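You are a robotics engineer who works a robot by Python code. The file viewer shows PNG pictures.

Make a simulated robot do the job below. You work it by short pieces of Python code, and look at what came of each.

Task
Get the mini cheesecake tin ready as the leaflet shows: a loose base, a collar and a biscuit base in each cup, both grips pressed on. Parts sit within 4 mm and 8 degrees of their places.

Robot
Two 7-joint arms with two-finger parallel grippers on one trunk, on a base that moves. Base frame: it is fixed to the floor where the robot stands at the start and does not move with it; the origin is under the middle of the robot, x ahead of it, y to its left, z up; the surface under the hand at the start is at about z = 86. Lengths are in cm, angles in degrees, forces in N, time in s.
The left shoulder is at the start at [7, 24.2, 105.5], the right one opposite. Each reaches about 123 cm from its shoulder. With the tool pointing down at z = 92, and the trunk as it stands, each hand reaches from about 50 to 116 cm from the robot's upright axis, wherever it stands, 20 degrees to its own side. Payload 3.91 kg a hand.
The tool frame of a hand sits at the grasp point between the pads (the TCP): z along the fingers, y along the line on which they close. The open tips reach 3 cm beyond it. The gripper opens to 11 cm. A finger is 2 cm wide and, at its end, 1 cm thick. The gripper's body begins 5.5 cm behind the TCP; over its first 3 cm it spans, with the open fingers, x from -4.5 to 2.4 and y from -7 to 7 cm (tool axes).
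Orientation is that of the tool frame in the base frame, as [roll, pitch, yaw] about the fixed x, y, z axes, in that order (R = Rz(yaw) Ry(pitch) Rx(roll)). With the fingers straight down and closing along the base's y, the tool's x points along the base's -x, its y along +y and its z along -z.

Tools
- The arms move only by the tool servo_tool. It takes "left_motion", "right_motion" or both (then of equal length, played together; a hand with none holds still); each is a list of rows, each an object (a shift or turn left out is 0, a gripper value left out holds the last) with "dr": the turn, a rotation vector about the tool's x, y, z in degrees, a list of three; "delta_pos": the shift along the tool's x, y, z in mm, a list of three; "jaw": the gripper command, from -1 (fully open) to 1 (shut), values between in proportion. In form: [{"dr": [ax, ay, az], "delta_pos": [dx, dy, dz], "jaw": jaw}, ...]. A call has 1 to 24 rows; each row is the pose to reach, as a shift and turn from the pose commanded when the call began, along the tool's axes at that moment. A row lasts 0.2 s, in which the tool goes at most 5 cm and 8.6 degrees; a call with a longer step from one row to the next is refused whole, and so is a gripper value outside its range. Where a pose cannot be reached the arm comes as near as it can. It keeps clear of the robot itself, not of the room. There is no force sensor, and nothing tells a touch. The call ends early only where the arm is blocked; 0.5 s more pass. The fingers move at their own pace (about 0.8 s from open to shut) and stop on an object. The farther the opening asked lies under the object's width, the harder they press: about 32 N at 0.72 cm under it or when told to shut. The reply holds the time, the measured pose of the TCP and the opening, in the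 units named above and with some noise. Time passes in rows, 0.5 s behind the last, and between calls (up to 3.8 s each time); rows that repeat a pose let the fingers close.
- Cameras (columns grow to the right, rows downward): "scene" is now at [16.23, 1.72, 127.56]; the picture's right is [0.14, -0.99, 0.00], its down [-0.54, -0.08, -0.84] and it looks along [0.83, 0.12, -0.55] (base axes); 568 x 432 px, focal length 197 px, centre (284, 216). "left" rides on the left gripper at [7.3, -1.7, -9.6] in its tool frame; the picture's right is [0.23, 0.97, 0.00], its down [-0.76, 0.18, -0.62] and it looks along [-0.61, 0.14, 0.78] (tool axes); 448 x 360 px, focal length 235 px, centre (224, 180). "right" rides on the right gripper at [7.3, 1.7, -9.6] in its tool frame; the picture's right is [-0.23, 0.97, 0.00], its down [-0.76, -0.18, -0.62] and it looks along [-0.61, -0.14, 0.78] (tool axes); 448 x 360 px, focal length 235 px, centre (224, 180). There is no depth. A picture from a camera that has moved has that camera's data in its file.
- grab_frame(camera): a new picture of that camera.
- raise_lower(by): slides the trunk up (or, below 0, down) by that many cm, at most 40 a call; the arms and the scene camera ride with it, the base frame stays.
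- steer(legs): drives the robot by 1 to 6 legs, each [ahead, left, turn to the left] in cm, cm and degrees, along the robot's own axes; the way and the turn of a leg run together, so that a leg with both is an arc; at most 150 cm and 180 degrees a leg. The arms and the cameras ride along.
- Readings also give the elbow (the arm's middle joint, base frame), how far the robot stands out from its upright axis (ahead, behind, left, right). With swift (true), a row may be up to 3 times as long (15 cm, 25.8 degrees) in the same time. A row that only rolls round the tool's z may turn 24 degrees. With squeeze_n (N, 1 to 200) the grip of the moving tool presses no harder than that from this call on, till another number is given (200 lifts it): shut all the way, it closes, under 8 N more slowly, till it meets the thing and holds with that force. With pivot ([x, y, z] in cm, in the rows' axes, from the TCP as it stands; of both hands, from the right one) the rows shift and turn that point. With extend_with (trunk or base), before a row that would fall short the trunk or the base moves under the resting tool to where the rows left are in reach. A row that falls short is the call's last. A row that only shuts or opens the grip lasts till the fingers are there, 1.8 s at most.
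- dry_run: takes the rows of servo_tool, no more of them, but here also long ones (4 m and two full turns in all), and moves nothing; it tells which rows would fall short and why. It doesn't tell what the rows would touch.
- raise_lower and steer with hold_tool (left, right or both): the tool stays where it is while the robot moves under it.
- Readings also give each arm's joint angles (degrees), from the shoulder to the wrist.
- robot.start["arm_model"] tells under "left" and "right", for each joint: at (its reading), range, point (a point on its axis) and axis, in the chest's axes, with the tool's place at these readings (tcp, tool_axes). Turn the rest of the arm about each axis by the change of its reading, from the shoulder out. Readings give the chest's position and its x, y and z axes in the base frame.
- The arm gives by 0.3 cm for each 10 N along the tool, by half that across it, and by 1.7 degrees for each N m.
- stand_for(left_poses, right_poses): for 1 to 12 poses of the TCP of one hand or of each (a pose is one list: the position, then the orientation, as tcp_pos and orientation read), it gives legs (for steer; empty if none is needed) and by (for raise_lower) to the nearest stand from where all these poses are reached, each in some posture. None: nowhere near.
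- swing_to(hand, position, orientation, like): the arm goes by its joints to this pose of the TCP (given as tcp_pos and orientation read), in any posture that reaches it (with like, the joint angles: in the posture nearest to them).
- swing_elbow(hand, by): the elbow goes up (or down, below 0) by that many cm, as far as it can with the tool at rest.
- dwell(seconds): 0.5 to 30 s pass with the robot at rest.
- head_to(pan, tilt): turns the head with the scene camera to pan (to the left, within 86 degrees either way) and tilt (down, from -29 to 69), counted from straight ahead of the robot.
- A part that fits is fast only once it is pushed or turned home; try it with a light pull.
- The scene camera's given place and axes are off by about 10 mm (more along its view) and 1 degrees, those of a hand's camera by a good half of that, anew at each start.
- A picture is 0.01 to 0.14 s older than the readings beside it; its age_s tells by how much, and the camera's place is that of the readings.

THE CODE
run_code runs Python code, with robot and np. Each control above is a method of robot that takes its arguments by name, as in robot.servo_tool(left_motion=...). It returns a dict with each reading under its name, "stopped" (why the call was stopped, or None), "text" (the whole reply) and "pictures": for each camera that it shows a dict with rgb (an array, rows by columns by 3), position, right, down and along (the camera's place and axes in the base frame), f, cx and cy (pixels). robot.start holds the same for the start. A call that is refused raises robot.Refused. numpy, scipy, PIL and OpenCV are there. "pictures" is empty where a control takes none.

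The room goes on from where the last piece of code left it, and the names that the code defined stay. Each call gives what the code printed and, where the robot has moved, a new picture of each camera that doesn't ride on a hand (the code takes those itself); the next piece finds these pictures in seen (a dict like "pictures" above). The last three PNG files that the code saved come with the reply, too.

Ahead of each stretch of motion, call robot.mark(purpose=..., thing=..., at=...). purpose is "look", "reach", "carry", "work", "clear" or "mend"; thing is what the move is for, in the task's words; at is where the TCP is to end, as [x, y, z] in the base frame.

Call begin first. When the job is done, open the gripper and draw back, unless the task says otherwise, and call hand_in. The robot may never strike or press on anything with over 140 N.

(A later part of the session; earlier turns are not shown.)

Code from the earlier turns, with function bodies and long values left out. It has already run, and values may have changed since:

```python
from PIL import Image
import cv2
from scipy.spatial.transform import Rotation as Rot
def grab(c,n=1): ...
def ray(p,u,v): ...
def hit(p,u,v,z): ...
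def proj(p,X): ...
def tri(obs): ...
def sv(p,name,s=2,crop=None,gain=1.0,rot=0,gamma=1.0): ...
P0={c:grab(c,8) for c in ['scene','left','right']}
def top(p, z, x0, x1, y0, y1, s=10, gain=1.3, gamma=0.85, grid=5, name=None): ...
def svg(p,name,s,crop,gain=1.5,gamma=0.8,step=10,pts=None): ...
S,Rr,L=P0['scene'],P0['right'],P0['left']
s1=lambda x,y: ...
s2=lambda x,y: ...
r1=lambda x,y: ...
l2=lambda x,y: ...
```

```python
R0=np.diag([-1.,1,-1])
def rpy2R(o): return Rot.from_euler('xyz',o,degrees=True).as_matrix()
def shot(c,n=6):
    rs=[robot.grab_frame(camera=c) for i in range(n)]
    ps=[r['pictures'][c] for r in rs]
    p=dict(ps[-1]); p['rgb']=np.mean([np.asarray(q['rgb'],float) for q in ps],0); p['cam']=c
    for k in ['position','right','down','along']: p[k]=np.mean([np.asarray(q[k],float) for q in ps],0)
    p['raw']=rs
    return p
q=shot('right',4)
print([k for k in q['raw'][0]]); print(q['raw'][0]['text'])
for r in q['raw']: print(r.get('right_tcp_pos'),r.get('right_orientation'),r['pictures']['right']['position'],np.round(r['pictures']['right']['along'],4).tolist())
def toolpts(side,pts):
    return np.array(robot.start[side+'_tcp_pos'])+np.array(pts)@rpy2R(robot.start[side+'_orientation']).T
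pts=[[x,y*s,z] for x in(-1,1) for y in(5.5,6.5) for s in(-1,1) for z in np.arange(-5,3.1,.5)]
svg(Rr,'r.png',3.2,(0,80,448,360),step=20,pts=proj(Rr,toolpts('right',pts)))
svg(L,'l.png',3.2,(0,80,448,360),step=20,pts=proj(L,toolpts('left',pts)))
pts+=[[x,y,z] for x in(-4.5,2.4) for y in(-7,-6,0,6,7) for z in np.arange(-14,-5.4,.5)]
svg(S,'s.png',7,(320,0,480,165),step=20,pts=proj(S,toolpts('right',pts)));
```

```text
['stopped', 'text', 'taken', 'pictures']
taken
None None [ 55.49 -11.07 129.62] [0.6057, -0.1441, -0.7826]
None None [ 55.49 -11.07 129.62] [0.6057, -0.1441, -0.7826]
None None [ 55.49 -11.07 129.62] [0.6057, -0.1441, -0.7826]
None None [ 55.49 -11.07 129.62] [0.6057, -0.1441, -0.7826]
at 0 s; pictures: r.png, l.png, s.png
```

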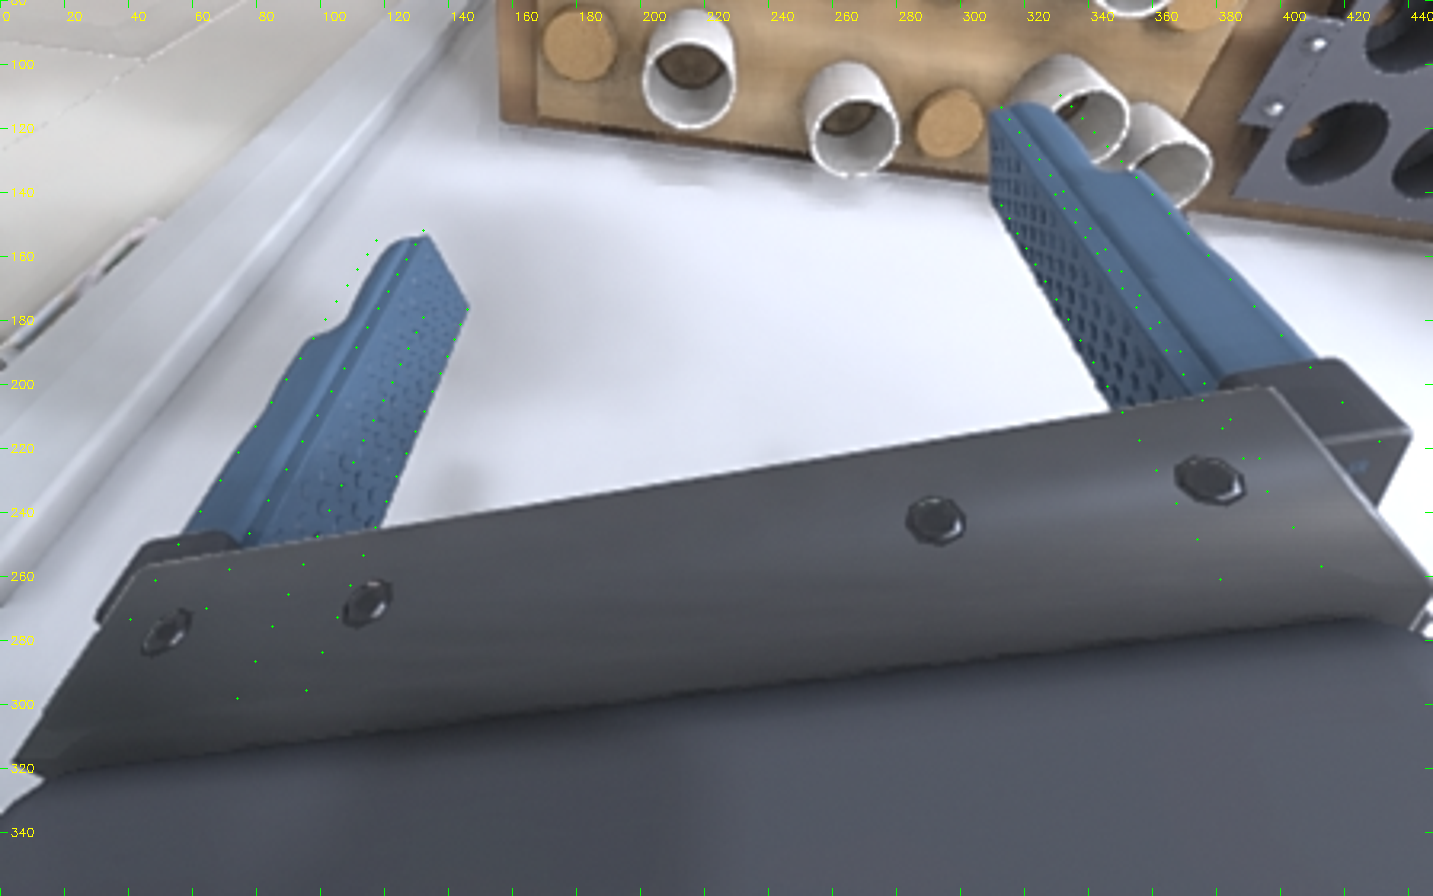

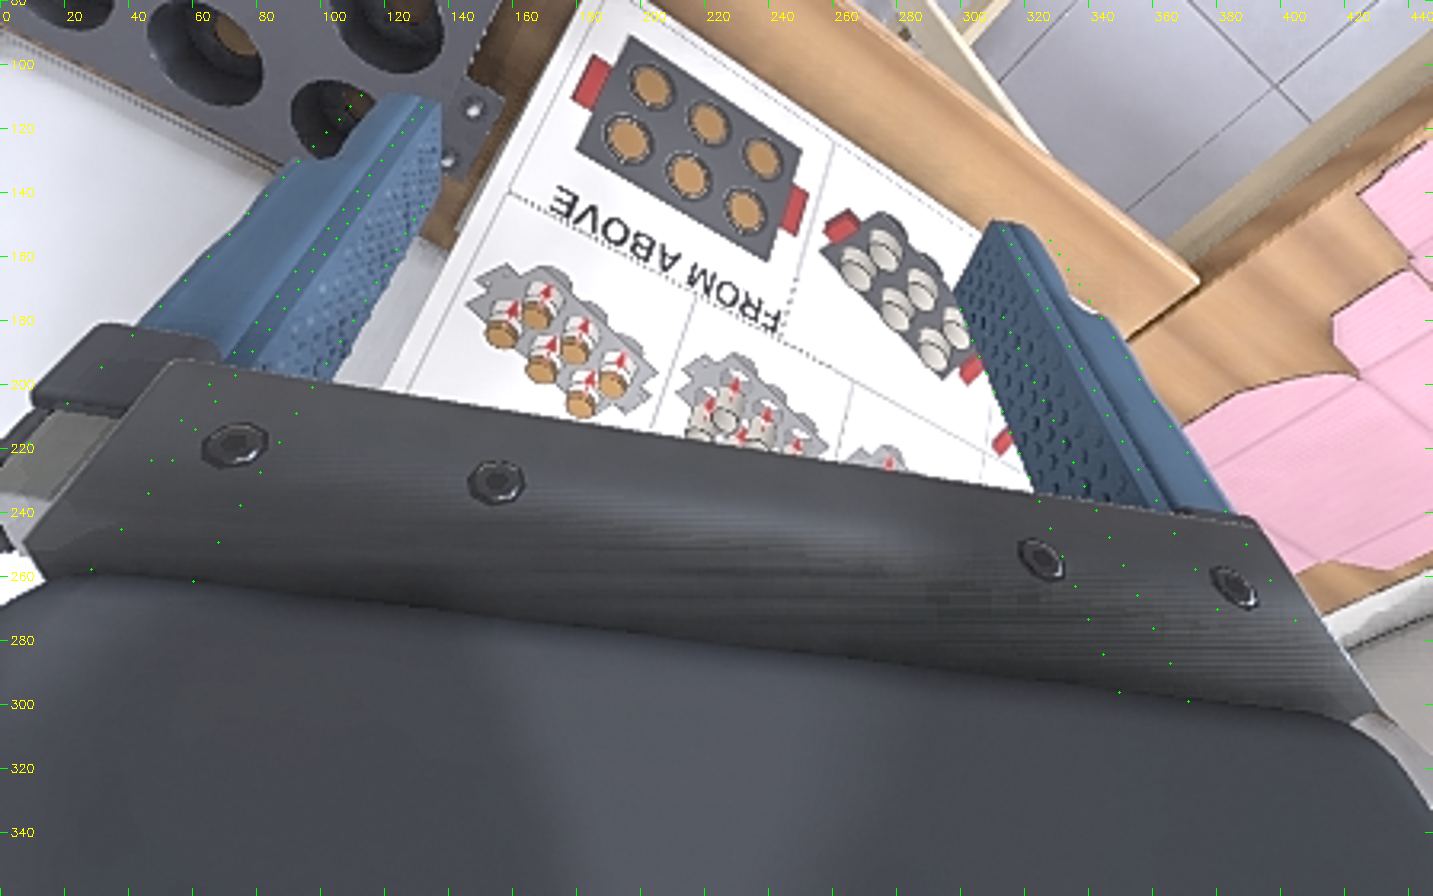

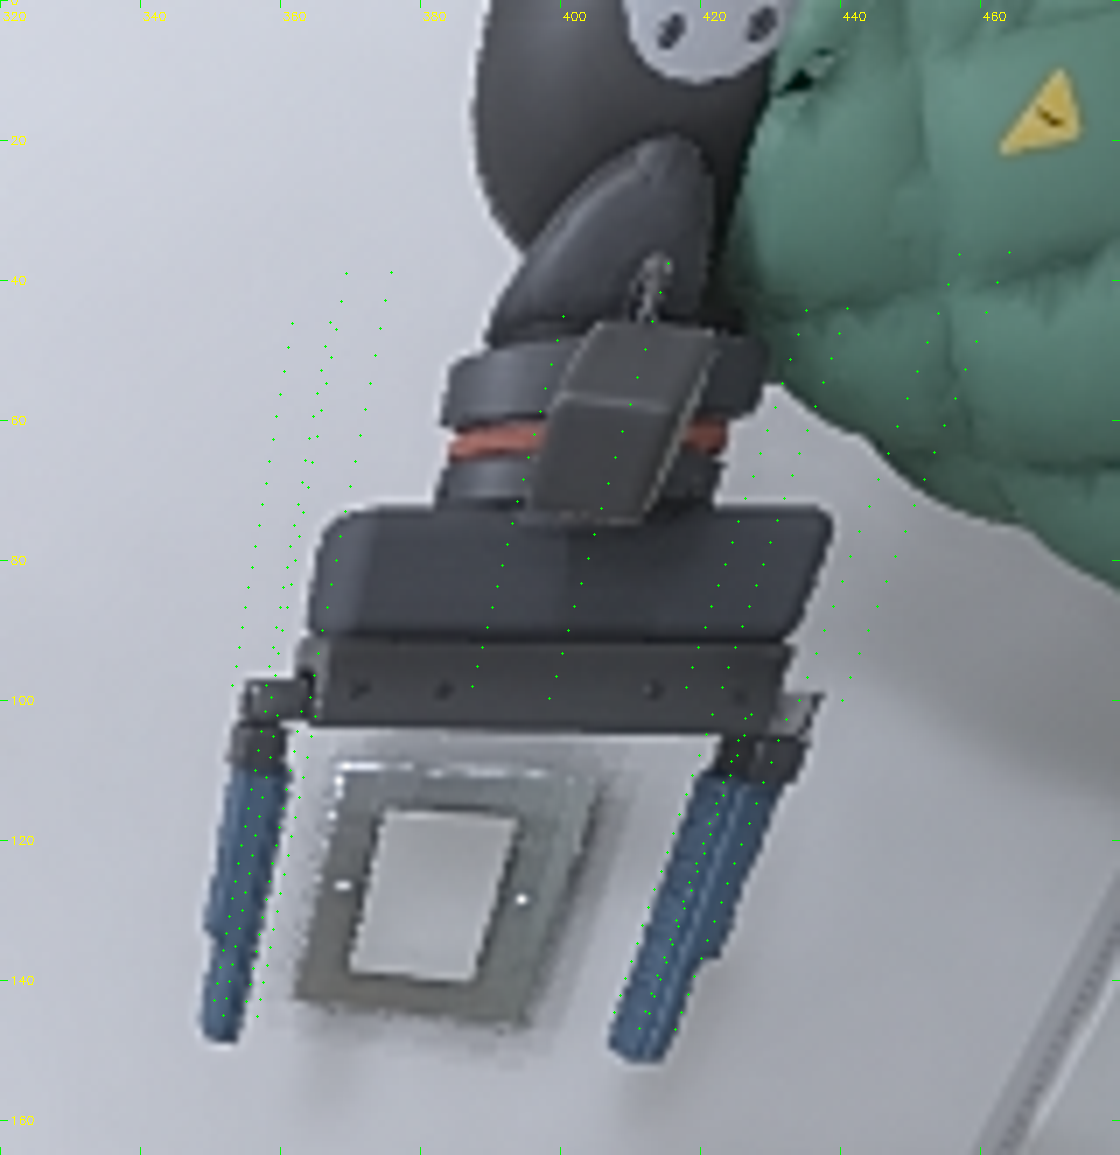

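```python
from scipy.spatial.transform import Slerp
from scipy.optimize import least_squares
from scipy.ndimage import map_coordinates, gaussian_filter
TH=-22.2
nn=np.array([np.cos(np.radians(TH)),np.sin(np.radians(TH)),0]); uu=np.array([-nn[1],nn[0],0]); ZZ=np.array([0,0,1.])
def NU(X): X=np.asarray(X); return np.array([X[:2]@nn[:2],X[:2]@uu[:2]]+list(X[2:3]))
def XY(n,u,z): return n*nn+u*uu+z*ZZ
def ORI(h,lean=0,side=0): return Rot.from_euler('z',h,degrees=True).as_matrix()@Rot.from_euler('y',-lean,degrees=True).as_matrix()@Rot.from_euler('x',side,degrees=True).as_matrix()@R0
def R2rpy(R): return Rot.from_matrix(R).as_euler('xyz',degrees=True)
CMD={s:[np.array(robot.start[s+'_tcp_pos'],float),rpy2R(robot.start[s+'_orientation'])] for s in('left','right')}
JAW={'left':-1.,'right':-1.}
LAST=dict(robot.start)
def jaw(w): return float(np.clip(1-2*w/11.0,-1,1))
def path(side,wps,vmax=4.0,wmax=7.0,blend=3.0,n=None,ease=True):
    # wps: list of (pos,R,jaw or None); returns list of (pos,R,jaw), corners rounded, eased
    Ps=[CMD[side][0]]+[np.array(w[0],float) for w in wps]; Rs=[CMD[side][1]]+[w[1] for w in wps]
    Js=[JAW[side]]
    for w in wps: Js.append(Js[-1] if len(w)<3 or w[2] is None else w[2])
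    seg=[max(np.linalg.norm(Ps[i+1]-Ps[i])/vmax,np.degrees(Rot.from_matrix(Rs[i].T@Rs[i+1]).magnitude())/wmax,1e-3) for i in range(len(wps))]
    T=np.r_[0,np.cumsum(seg)]; sl=Slerp(T,Rot.from_matrix(Rs)); Ps=np.array(Ps)
    lin=lambda t:np.array([np.interp(t,T,Ps[:,k]) for k in range(3)])
    def pos(t):
        for i in range(1,len(T)-1):
            b=min(blend/vmax,seg[i-1]/2,seg[i]/2)
            if abs(t-T[i])<b:
                s=(t-T[i]+b)/(2*b); return (1-s)**2*lin(T[i]-b)+2*s*(1-s)*Ps[i]+s*s*lin(T[i]+b)
        return lin(t)
    if n is None: n=int(np.ceil(T[-1]))+(2 if ease and T[-1]>1 else (1 if ease else 0))
    w=np.ones(n)
    if ease and n>=3: w[0]=.5; w[-1]=.35; w[-2]=min(w[-2],.8)
    ts=np.cumsum(w)/w.sum()*T[-1]; ts[-1]=T[-1]
    return [(pos(t),sl(min(t,T[-1])).as_matrix(),float(np.interp(t,T,Js))) for t in ts]
def rows(side,poses):
    p0,Rc=CMD[side]
    return [dict(dr=[float(v) for v in Rot.from_matrix(Rc.T@R).as_rotvec(degrees=True)],delta_pos=[float(v) for v in Rc.T@(p-p0)*10],jaw=float(j)) for p,R,j in poses]
def play(left=None,right=None,**kw):
    global LAST
    a={}
    if left: a['left_motion']=rows('left',left)
    if right: a['right_motion']=rows('right',right)
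    r=robot.servo_tool(**a,**kw); LAST=r
    for s,ps in(('left',left),('right',right)):
        if ps:
            CMD[s]=[np.array(ps[-1][0]),ps[-1][1]]; JAW[s]=ps[-1][2]
            e=np.array(r[s+'_tcp_pos'])-CMD[s][0]; er=Rot.from_matrix(rpy2R(r[s+'_orientation'])@CMD[s][1].T).as_rotvec(degrees=True)
            print(s,'t',r['time_s'],'pos',r[s+'_tcp_pos'],'err',e,er,'open',r[s+'_opening'],'q',r[s+'_joint angles'],'stopped',r['stopped'])
    return r
def dry(side,poses):
    r=robot.dry_run(**{side+'_motion':rows(side,poses)}); print(r['text'])
ps=path('right',[([64.5,14.5,100],ORI(23),jaw(6.4))])
print(len(ps)); dry('right',ps)
dry('right',[([64.5,14.5,100],ORI(23),0),([65,15.3,89],ORI(23),0),([65,15.3,98],ORI(23),0),(XY(68.3,64,96),ORI(TH),0),(XY(68.3,64,96),ORI(TH+90),0),(XY(55,4,89),ORI(23),0),(XY(71,5,89),ORI(TH,15),0)])
for nm,(u,v) in dict(sw1=(368,109),sw2=(405,111),sw3=(395,146),sw4=(362,142)).items():
    d=ray(S,u+2,v-2); o=S['position']; print(nm,NU(o+d*(75.5-o@nn)/(d@nn)))
d=ray(S,213+2,135-2); o=S['position']; print('apex',NU(o+d*(71.4-o@uu)/(d@uu)))
```

```text
11
every row is in reach
right hand would fall short: row 5, 6 (row 5: joint 7 at its end (1 is at the shoulder); short by 0.0 cm and 17.0 degrees; another posture of the arm reaches the last pose; with extend_with the robot looks for a place from which the rows are in reach)
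sw1 [ 75.5   17.95 123.12]
sw2 [ 75.5    9.46 123.03]
sw3 [ 75.5    9.32 114.95]
sw4 [ 75.5   17.7  115.02]
apex [ 70.45  71.4  112.58]
at 0 s; pictures: scene
```

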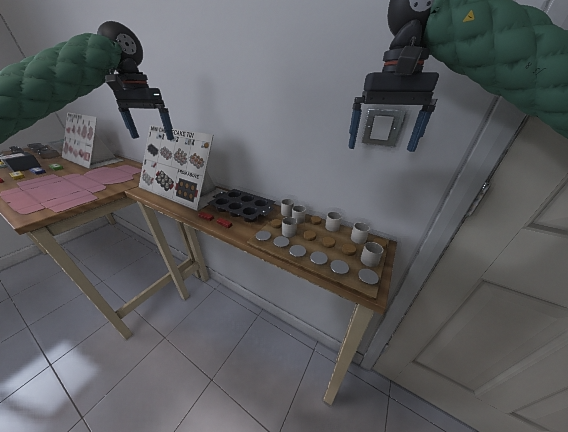

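```python
robot.mark(purpose='reach',thing='loose base',at=[65.0,15.2,89.0])
r=play(right=path('right',[([64.8,14.8,100],ORI(23),jaw(6.4))]))
def shot(c,n=4):
    ps=[robot.grab_frame(camera=c)['pictures'][c] for i in range(n)]
    p=dict(ps[-1]); p['rgb']=np.mean([np.asarray(q['rgb'],float) for q in ps],0); p['cam']=c
    for k in ['position','right','down','along']: p[k]=np.mean([np.asarray(q[k],float) for q in ps],0)
    if c!='scene':
        p['tcp']=np.array(LAST[c+'_tcp_pos'],float); p['Rt']=rpy2R(LAST[c+'_orientation']); p['open']=LAST[c+'_opening']; p['cmd']=[CMD[c][0].copy(),CMD[c][1].copy()]
    p['chest']=np.array(LAST['chest position'])
    return p
PIC={}
for c in P0:
    p=P0[c]; p['cam']=c
    if c!='scene': p['tcp']=np.array(robot.start[c+'_tcp_pos']); p['Rt']=rpy2R(robot.start[c+'_orientation']); p['open']=11.0
    PIC[c[0]+'0']=p
PIC['r1']=shot('right'); print(r['text']); print({k:v for k,v in PIC['r1'].items() if k!='rgb'})
svg(PIC['r1'],'r.png',3.2,(0,0,448,280),gain=1.2,step=20);
```

```text
right t 3.8 pos [64.72, 14.75, 100.34] err [-0.08 -0.05  0.34] [ 0.08 -0.18 -0.1 ] open 6.36 q [101.5, 15.9, -86.7, 104.0, -78.3, 93.1, -114.1] stopped None
time_s: 3.8
left_tcp_pos: [73.86, 50.82, 117.28]
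left_orientation: [-180.0, 0.0, -179.9]
left_opening: 11.01
left_joint angles: [108.5, 63.3, -80.0, 92.4, 99.9, -115.6, 32.0]
left_elbow: [33.19, 70.94, 114.99]
right_tcp_pos: [64.72, 14.75, 100.34]
right_orientation: [-180.0, 0.2, -157.1]
right_opening: 6.36
right_joint angles: [101.5, 15.9, -86.7, 104.0, -78.3, 93.1, -114.1]
right_elbow: [59.01, -35.5, 116.4]
right joints allow a turn about the tool's z of: [330.0, -50.0]
trunk travel left (down, up): [-50.0, 44.0]
robot x, y, heading: [0.18, -0.15, -0.2]
stands out: [80.6, 27.0, 79.9, 41.8]
chest position: [0.98, 0.42, 105.37]
chest axes: [[1.0, -0.0001, -0.0096], [0.0, 1.0, -0.004], [0.0096, 0.004, 0.9999]]
head pan, tilt: [8.3, 32.8]
{'position': array([ 57.46,  13.56, 109.81]), 'right': array([-0.17,  0.99,  0.  ]), 'down': array([0.77, 0.13, 0.63]), 'along': array([ 0.62,  0.11, -0.78]), 'f': 235.3, 'cx': 224.0, 'cy': 180.0, 'age_s': 0.031, 'cam': 'right', 'tcp': array([ 64.72,  14.75, 100.34]), 'Rt': array([[-0.92, -0.39,  0.  ],
       [-0.39,  0.92,  0.  ],
       [-0.  , -0.  , -1.  ]]), 'open': 6.36, 'cmd': [array([ 64.8,  14.8, 100. ]), array([[-0.92, -0.39, -0.  ],
       [-0.39,  0.92, -0.  ],
       [ 0.  , -0.  , -1.  ]])], 'chest': array([  0.98,   0.42, 105.37])}
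at 4 s; pictures: scene, r.png
```

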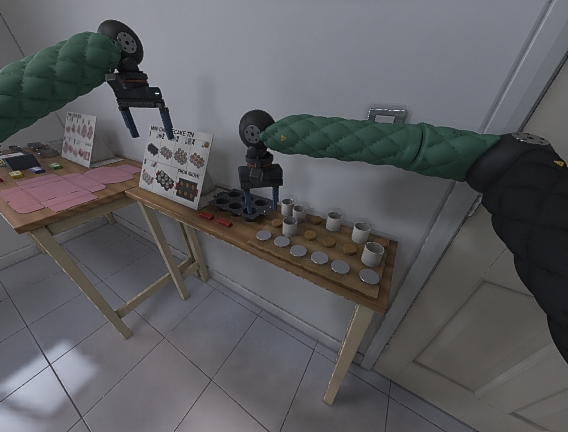

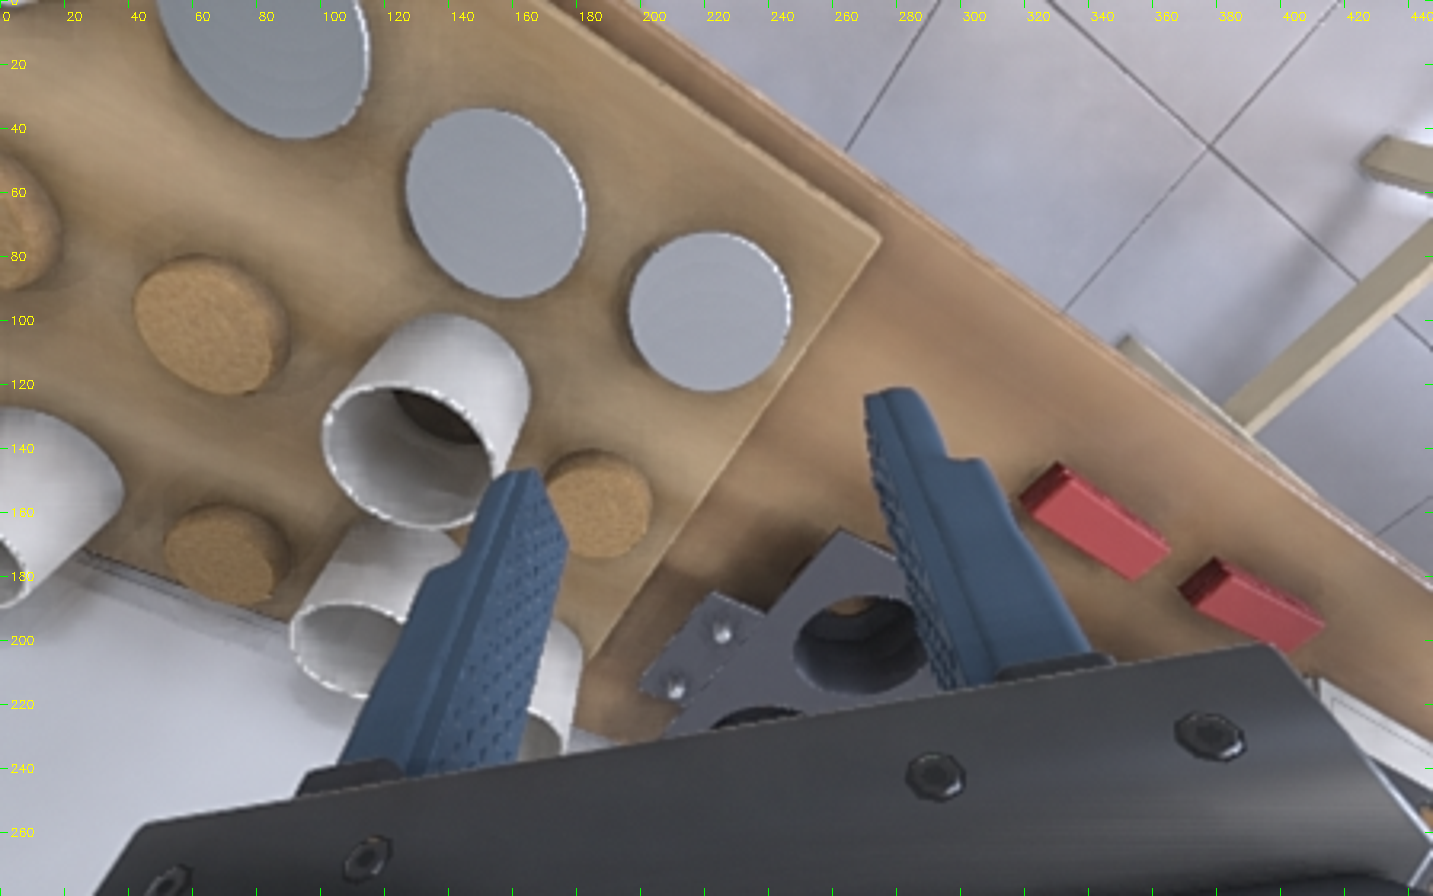

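```python
PIC['s1']=shot('scene'); PIC['l1']=shot('left')
print('elbow',NU(LAST['right_elbow']))
robot.mark(purpose='look',thing='floor beside the robot',at=[64.8,14.8,100])
r=robot.head_to(pan=65,tilt=45); LAST=r; print(r['text'])
p=shot('scene')
pts=[[27*np.cos(a),32+27*np.sin(a),0] for a in np.linspace(0,2*np.pi,80)]
svg(p,'s.png',2.2,(0,0,568,432),step=50,pts=proj(p,[q for q in pts if (np.array(q)-p['position'])@p['along']>1]));
```

```text
elbow [ 68.05 -10.57 116.4 ]
time_s: 5.5
left_tcp_pos: [73.86, 50.83, 117.28]
left_orientation: [-180.0, 0.0, -179.9]
left_opening: 11.01
left_joint angles: [108.5, 63.3, -80.0, 92.4, 99.9, -115.6, 32.0]
left_elbow: [33.19, 70.94, 114.99]
right_tcp_pos: [64.71, 14.76, 100.33]
right_orientation: [-180.0, 0.2, -157.1]
right_opening: 6.36
right_joint angles: [101.5, 15.9, -86.8, 104.0, -78.3, 93.1, -114.1]
right_elbow: [59.01, -35.5, 116.4]
trunk travel left (down, up): [-50.0, 44.0]
robot x, y, heading: [0.18, -0.15, -0.2]
stands out: [80.6, 27.0, 79.9, 41.7]
chest position: [0.97, 0.42, 105.37]
chest axes: [[1.0, 0.0, -0.0096], [0.0, 1.0, -0.004], [0.0096, 0.004, 0.9999]]
head pan, tilt: [64.9, 45.0]
at 5 s; pictures: scene, s.png
```

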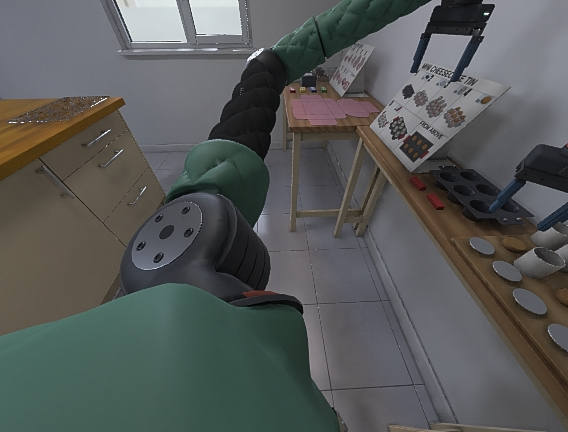

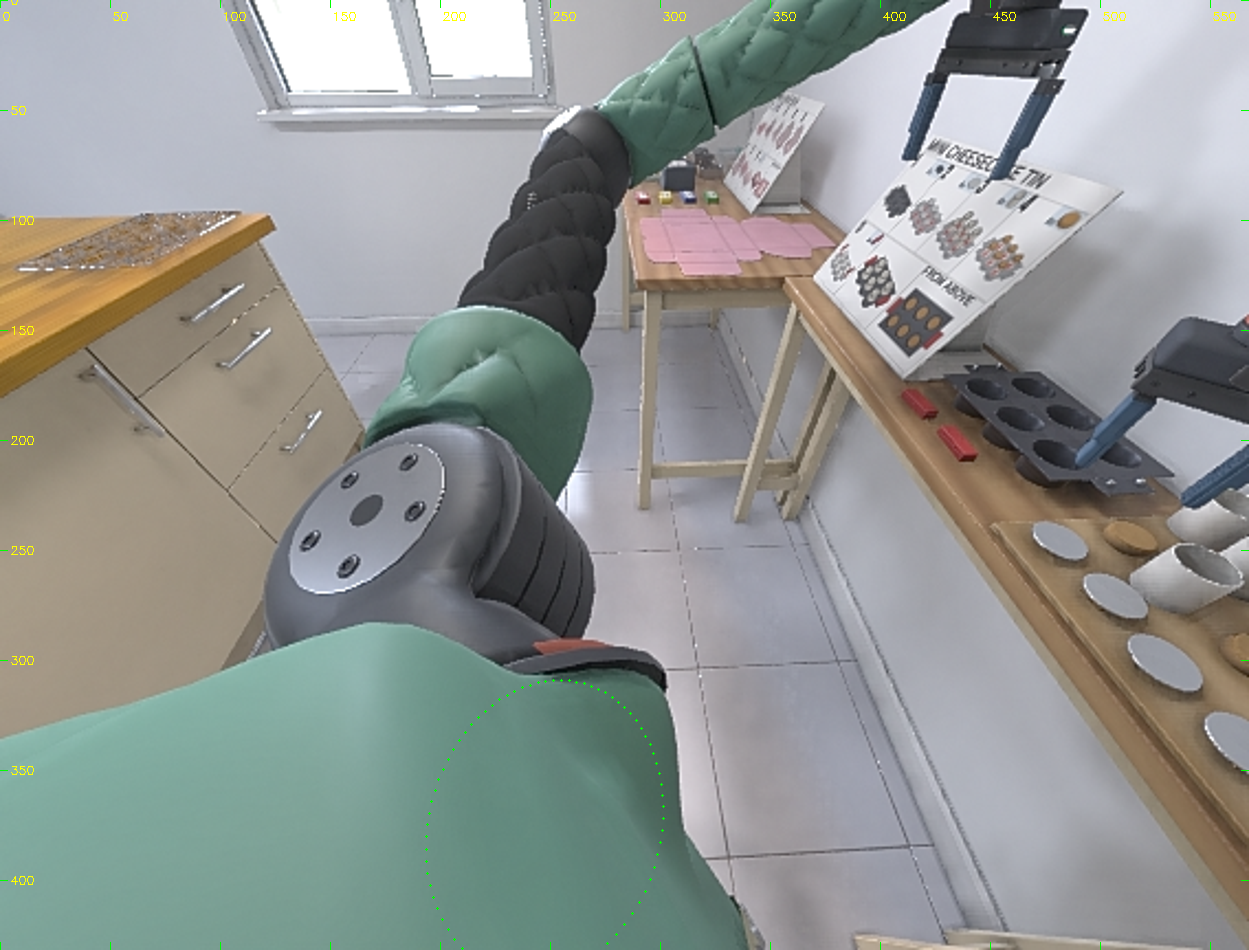

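```python
PIC['s2']=p
for z in (0,10):
    for q in [(222,668),(262,615),(362,432)]: print('cab',z,hit(p,q[0]/2.2,q[1]/2.2,z),NU(hit(p,q[0]/2.2,q[1]/2.2,z)))
for z in (85,90,95):
    for q in [(0,368),(270,216)]: print('top',z,hit(p,q[0]/2.2,q[1]/2.2,z),NU(hit(p,q[0]/2.2,q[1]/2.2,z)))
for q in [(645,508),(742,520),(792,518)]: print('leg',NU(hit(p,q[0]/2.2,q[1]/2.2,0)))
```

```text
cab 0 [-74.31 100.61   0.  ] [-106.81   65.07    0.  ]
cab 0 [-65.73 114.29   0.  ] [-104.04   80.99    0.  ]
cab 0 [-34.21 197.06   0.  ] [-106.14  169.53    0.  ]
cab 10 [-67.58  93.29  10.  ] [-97.82  60.84  10.  ]
cab 10 [-59.68 105.89  10.  ] [-95.27  75.49  10.  ]
cab 10 [-30.68 182.06  10.  ] [-97.19 156.97  10.  ]
top 85 [-61.46 116.38  85.  ] [-100.88   84.53   85.  ]
top 85 [-27.14 201.26  85.  ] [-101.17  176.09   85.  ]
top 90 [-52.62 103.08  90.  ] [-87.66  75.56  90.  ]
top 90 [-22.54 177.47  90.  ] [-87.92 155.8   90.  ]
top 95 [-43.77  89.78  95.  ] [-74.45  66.59  95.  ]
top 95 [-17.93 153.68  95.  ] [-74.67 135.51  95.  ]
leg [ 18.11 117.48  -0.  ]
leg [ 53.22 109.73   0.  ]
leg [ 71.81 109.62   0.  ]
at 5 s; pictures: none, as the robot has not moved
```

```python
robot.mark(purpose='reach',thing='loose base',at=[64.8,14.8,100])
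r=robot.steer(legs=[[0,32,0]],hold_tool='right'); LAST=r; print(r['text'])
r=robot.head_to(pan=-12,tilt=33); LAST=r; print(r['text'])
print('elbow',NU(LAST['right_elbow']))
PIC['r2']=shot('right'); PIC['s3']=shot('scene'); PIC['l2']=shot('left')
svg(PIC['r2'],'r.png',3.2,(0,0,448,280),gain=1.2,step=20);
svg(PIC['s3'],'s.png',5,(150,100,440,300),step=20);
```

```text
time_s: 12.4
left_tcp_pos: [73.91, 82.6, 117.22]
left_orientation: [-180.0, 0.0, -179.9]
left_opening: 11.01
left_joint angles: [108.4, 63.4, -80.0, 92.1, 99.9, -115.6, 31.7]
left_elbow: [32.63, 102.88, 114.49]
right_tcp_pos: [64.66, 14.57, 100.27]
right_orientation: [-180.0, 0.2, -157.1]
right_opening: 6.36
right_joint angles: [100.8, 49.5, -85.7, 119.5, -78.1, 97.0, -131.9]
right_elbow: [44.35, -31.16, 112.91]
trunk travel left (down, up): [-49.8, 44.2]
robot x, y, heading: [-0.13, 31.9, -0.1]
stands out: [80.6, 27.0, 79.6, 71.0]
chest position: [0.83, 31.93, 105.19]
chest axes: [[1.0, 0.0003, -0.0088], [-0.0003, 1.0, -0.0013], [0.0088, 0.0013, 1.0]]
head pan, tilt: [64.9, 45.0]
time_s: 14.3
left_tcp_pos: [73.91, 82.65, 117.2]
left_orientation: [-180.0, 0.0, -179.9]
left_opening: 11.01
left_joint angles: [108.4, 63.4, -80.0, 92.1, 99.9, -115.6, 31.7]
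left_elbow: [32.67, 102.83, 114.69]
right_tcp_pos: [64.65, 14.6, 100.29]
right_orientation: [-180.0, 0.2, -157.1]
right_opening: 6.36
right_joint angles: [100.8, 49.5, -85.7, 119.5, -78.1, 97.0, -131.9]
right_elbow: [44.35, -31.02, 112.71]
trunk travel left (down, up): [-49.8, 44.2]
robot x, y, heading: [-0.13, 31.89, -0.1]
stands out: [80.6, 27.0, 79.6, 70.9]
chest position: [0.83, 31.93, 105.19]
chest axes: [[1.0, 0.0003, -0.0088], [-0.0003, 1.0, -0.0015], [0.0088, 0.0015, 1.0]]
head pan, tilt: [-11.9, 32.9]
elbow [ 52.78 -11.96 112.71]
at 14 s; pictures: scene, r.png, s.png
```

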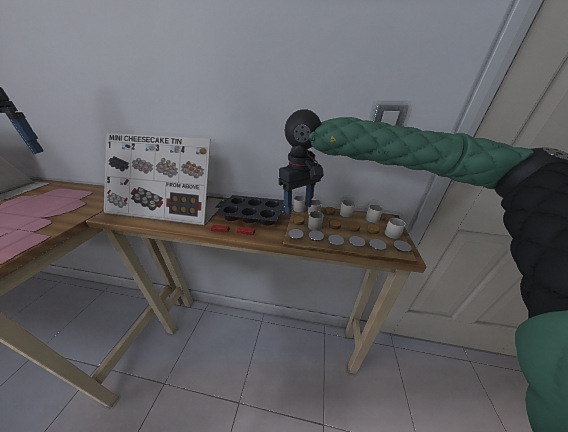

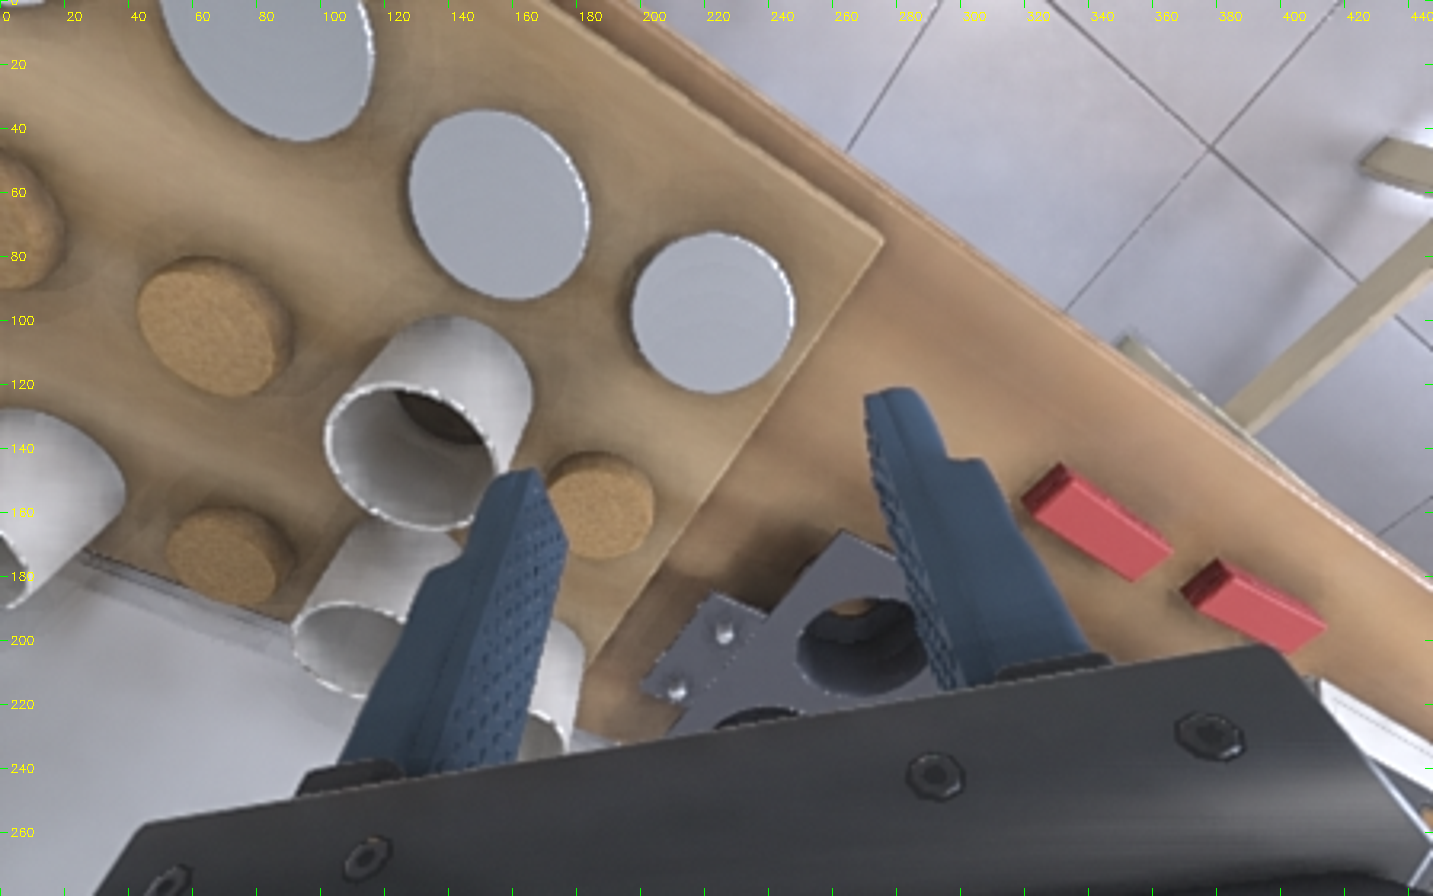

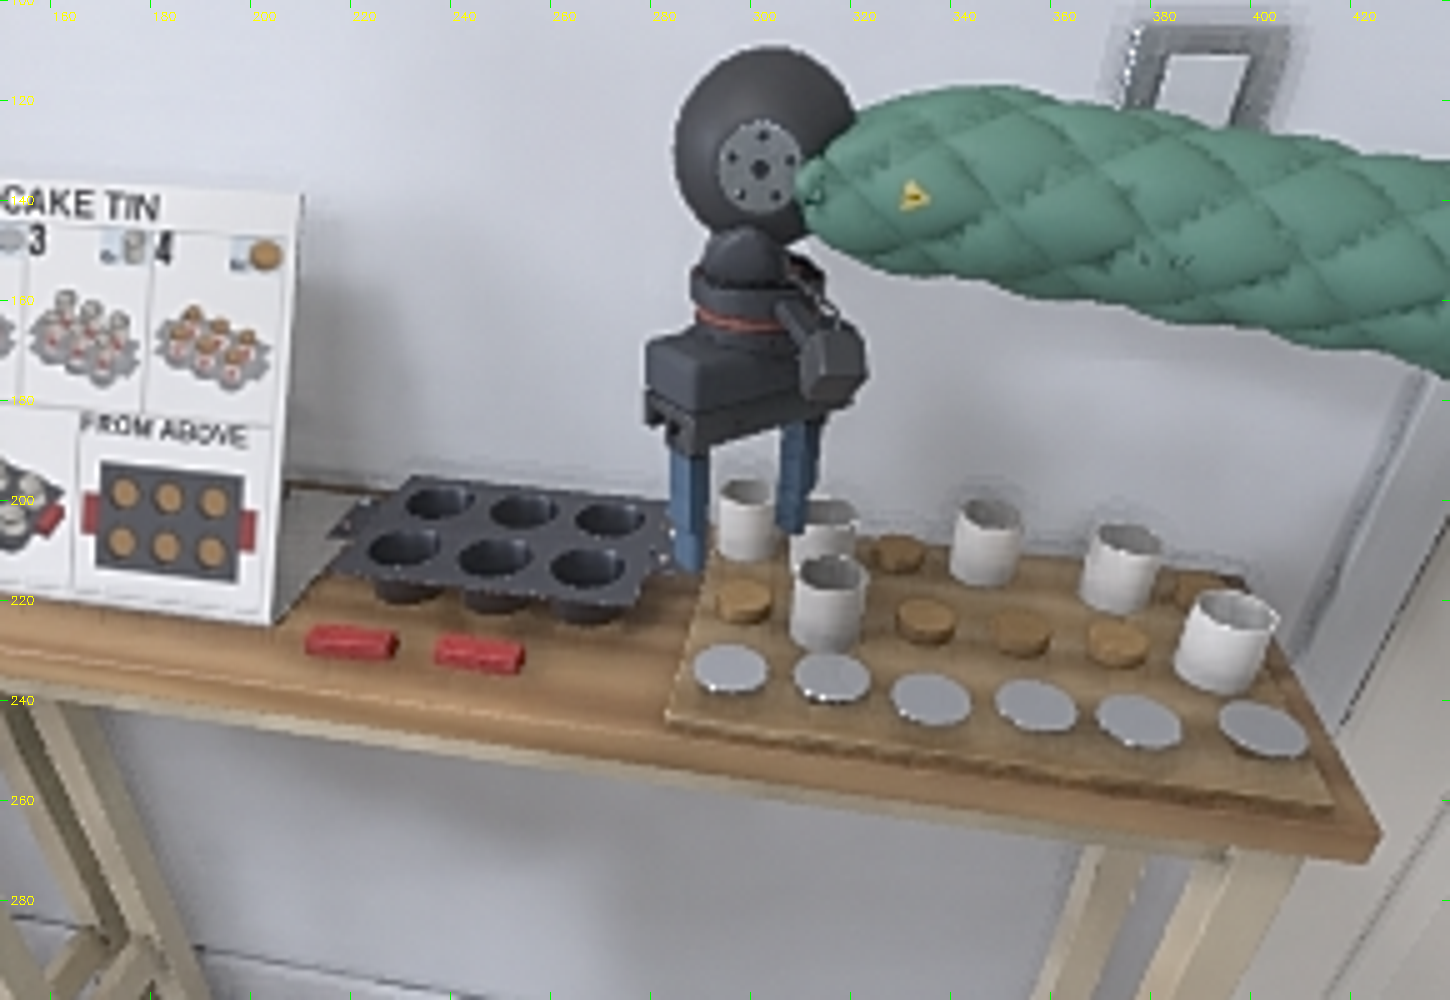

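```python
CMD['left']=[np.array(LAST['left_tcp_pos'],float),rpy2R(LAST['left_orientation'])]
CMD['right'][0]=CMD['right'][0]+np.array([-0.06,-0.16,-0.04])
# ---- model
PAR={}; PRI={}
def setp(k,v,sig=None):
    PAR[k]=np.atleast_1d(np.array(v,float))
    if sig is not None: PRI[k]=(PAR[k].copy(),np.array(sig,float))
for c in('left','right'): setp('cam_'+c,np.zeros(6),[.35]*3+[.5]*3)
setp('cam_scene',np.zeros(6),[.8]*3+[1.]*3)
def corr(p,name=None,par=None):
    par=par or PAR
    A=np.stack([p['right'],p['down'],p['along']],1); U,_,Vt=np.linalg.svd(A); A=U@Vt
    c=par['cam_'+p['cam']].copy()
    if name and 'pic_'+name in par: c=c+par['pic_'+name]
    B=A@Rot.from_rotvec(c[3:],degrees=True).as_matrix()
    q=dict(p); q['position']=p['position']+A@c[:3]; q['right'],q['down'],q['along']=B.T
    return q
def CP(name): return corr(PIC[name],name)
# kinds: radius, z top, z bottom
setp('kD',[2.45,86.5,86.1],[.5,1.5,1.5]); setp('kB',[1.95,86.5,85.3],[.5,1.5,1.5]); setp('kC',[2.4,90.3,85.3],[.5,1.5,1.5]); setp('kK',[2.65,88.7,88.7],[.5,1.5,1.5])
OBJ={}
def addobj(nm,kind,xy): OBJ[nm]=kind; setp(nm,xy,[3,3])
for i,xy in enumerate([(65.0,15.2),(63.1,8.9),(59.9,3.3),(58.1,-3.0),(55.4,-8.7),(53.4,-15.9)]): addobj('D%d'%i,'kD',xy)
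for i,xy in enumerate([(72.9,12.0),(68.1,0),(65.7,-6.0),(63.4,-12.2),(77.4,-1.7),(67.7,-22.0)]): addobj('B%d'%i,'kB',xy)
for i,xy in enumerate([(69.2,7.0),(60.3,-17.6),(81.5,9.4),(77.4,4.4),(75.1,-7.7),(70.0,-16.0)]): addobj('C%d'%i,'kC',xy)
for i,xy in enumerate([(87.5,33.4),(81.3,36.0),(85.2,27.0),(78.8,29.5),(82.6,20.4),(76.3,23.0)]): addobj('K%d'%i,'kK',xy)
def outline(q,xy,k,th):
    r,zt,zb=k; d=np.stack([np.cos(th),np.sin(th)],1); pt=xy+r*d
    face=((q['position'][:2]-pt)*d).sum(1)>0
    return np.c_[pt,np.where(face,zb,zt)],face
def overlay(name,s=3.2,crop=(0,0,448,280),out='r.png',objs=None,gain=1.2,extra=None):
    q=CP(name); pts=[]; th=np.linspace(0,2*np.pi,48,endpoint=False)
    for o in (objs or OBJ):
        k=PAR[OBJ[o]]; X,f=outline(q,PAR[o],k if OBJ[o]!='kK' else [k[0],k[1],k[1]],th)
        if ((X-q['position'])@q['along']).min()>1:
            pts+=[(a,b,(255,0,0)) for a,b in proj(q,X)]
            if OBJ[o]=='kC': X[:,2]=k[1]; pts+=[(a,b,(0,255,0)) for a,b in proj(q,X[f])] if f.any() else []
    if extra is not None: pts+=[(a,b,(0,255,255)) for a,b in extra]
    svg(q,out,s,crop,gain=gain,step=20,pts=pts)
overlay('r2'); overlay('r0',out='r0.png',crop=(140,0,448,170),s=4.5); overlay('l0',out='l.png',crop=(0,0,190,160),s=6)
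```

```text
at 14 s; pictures: r.png, r0.png, l.png
```

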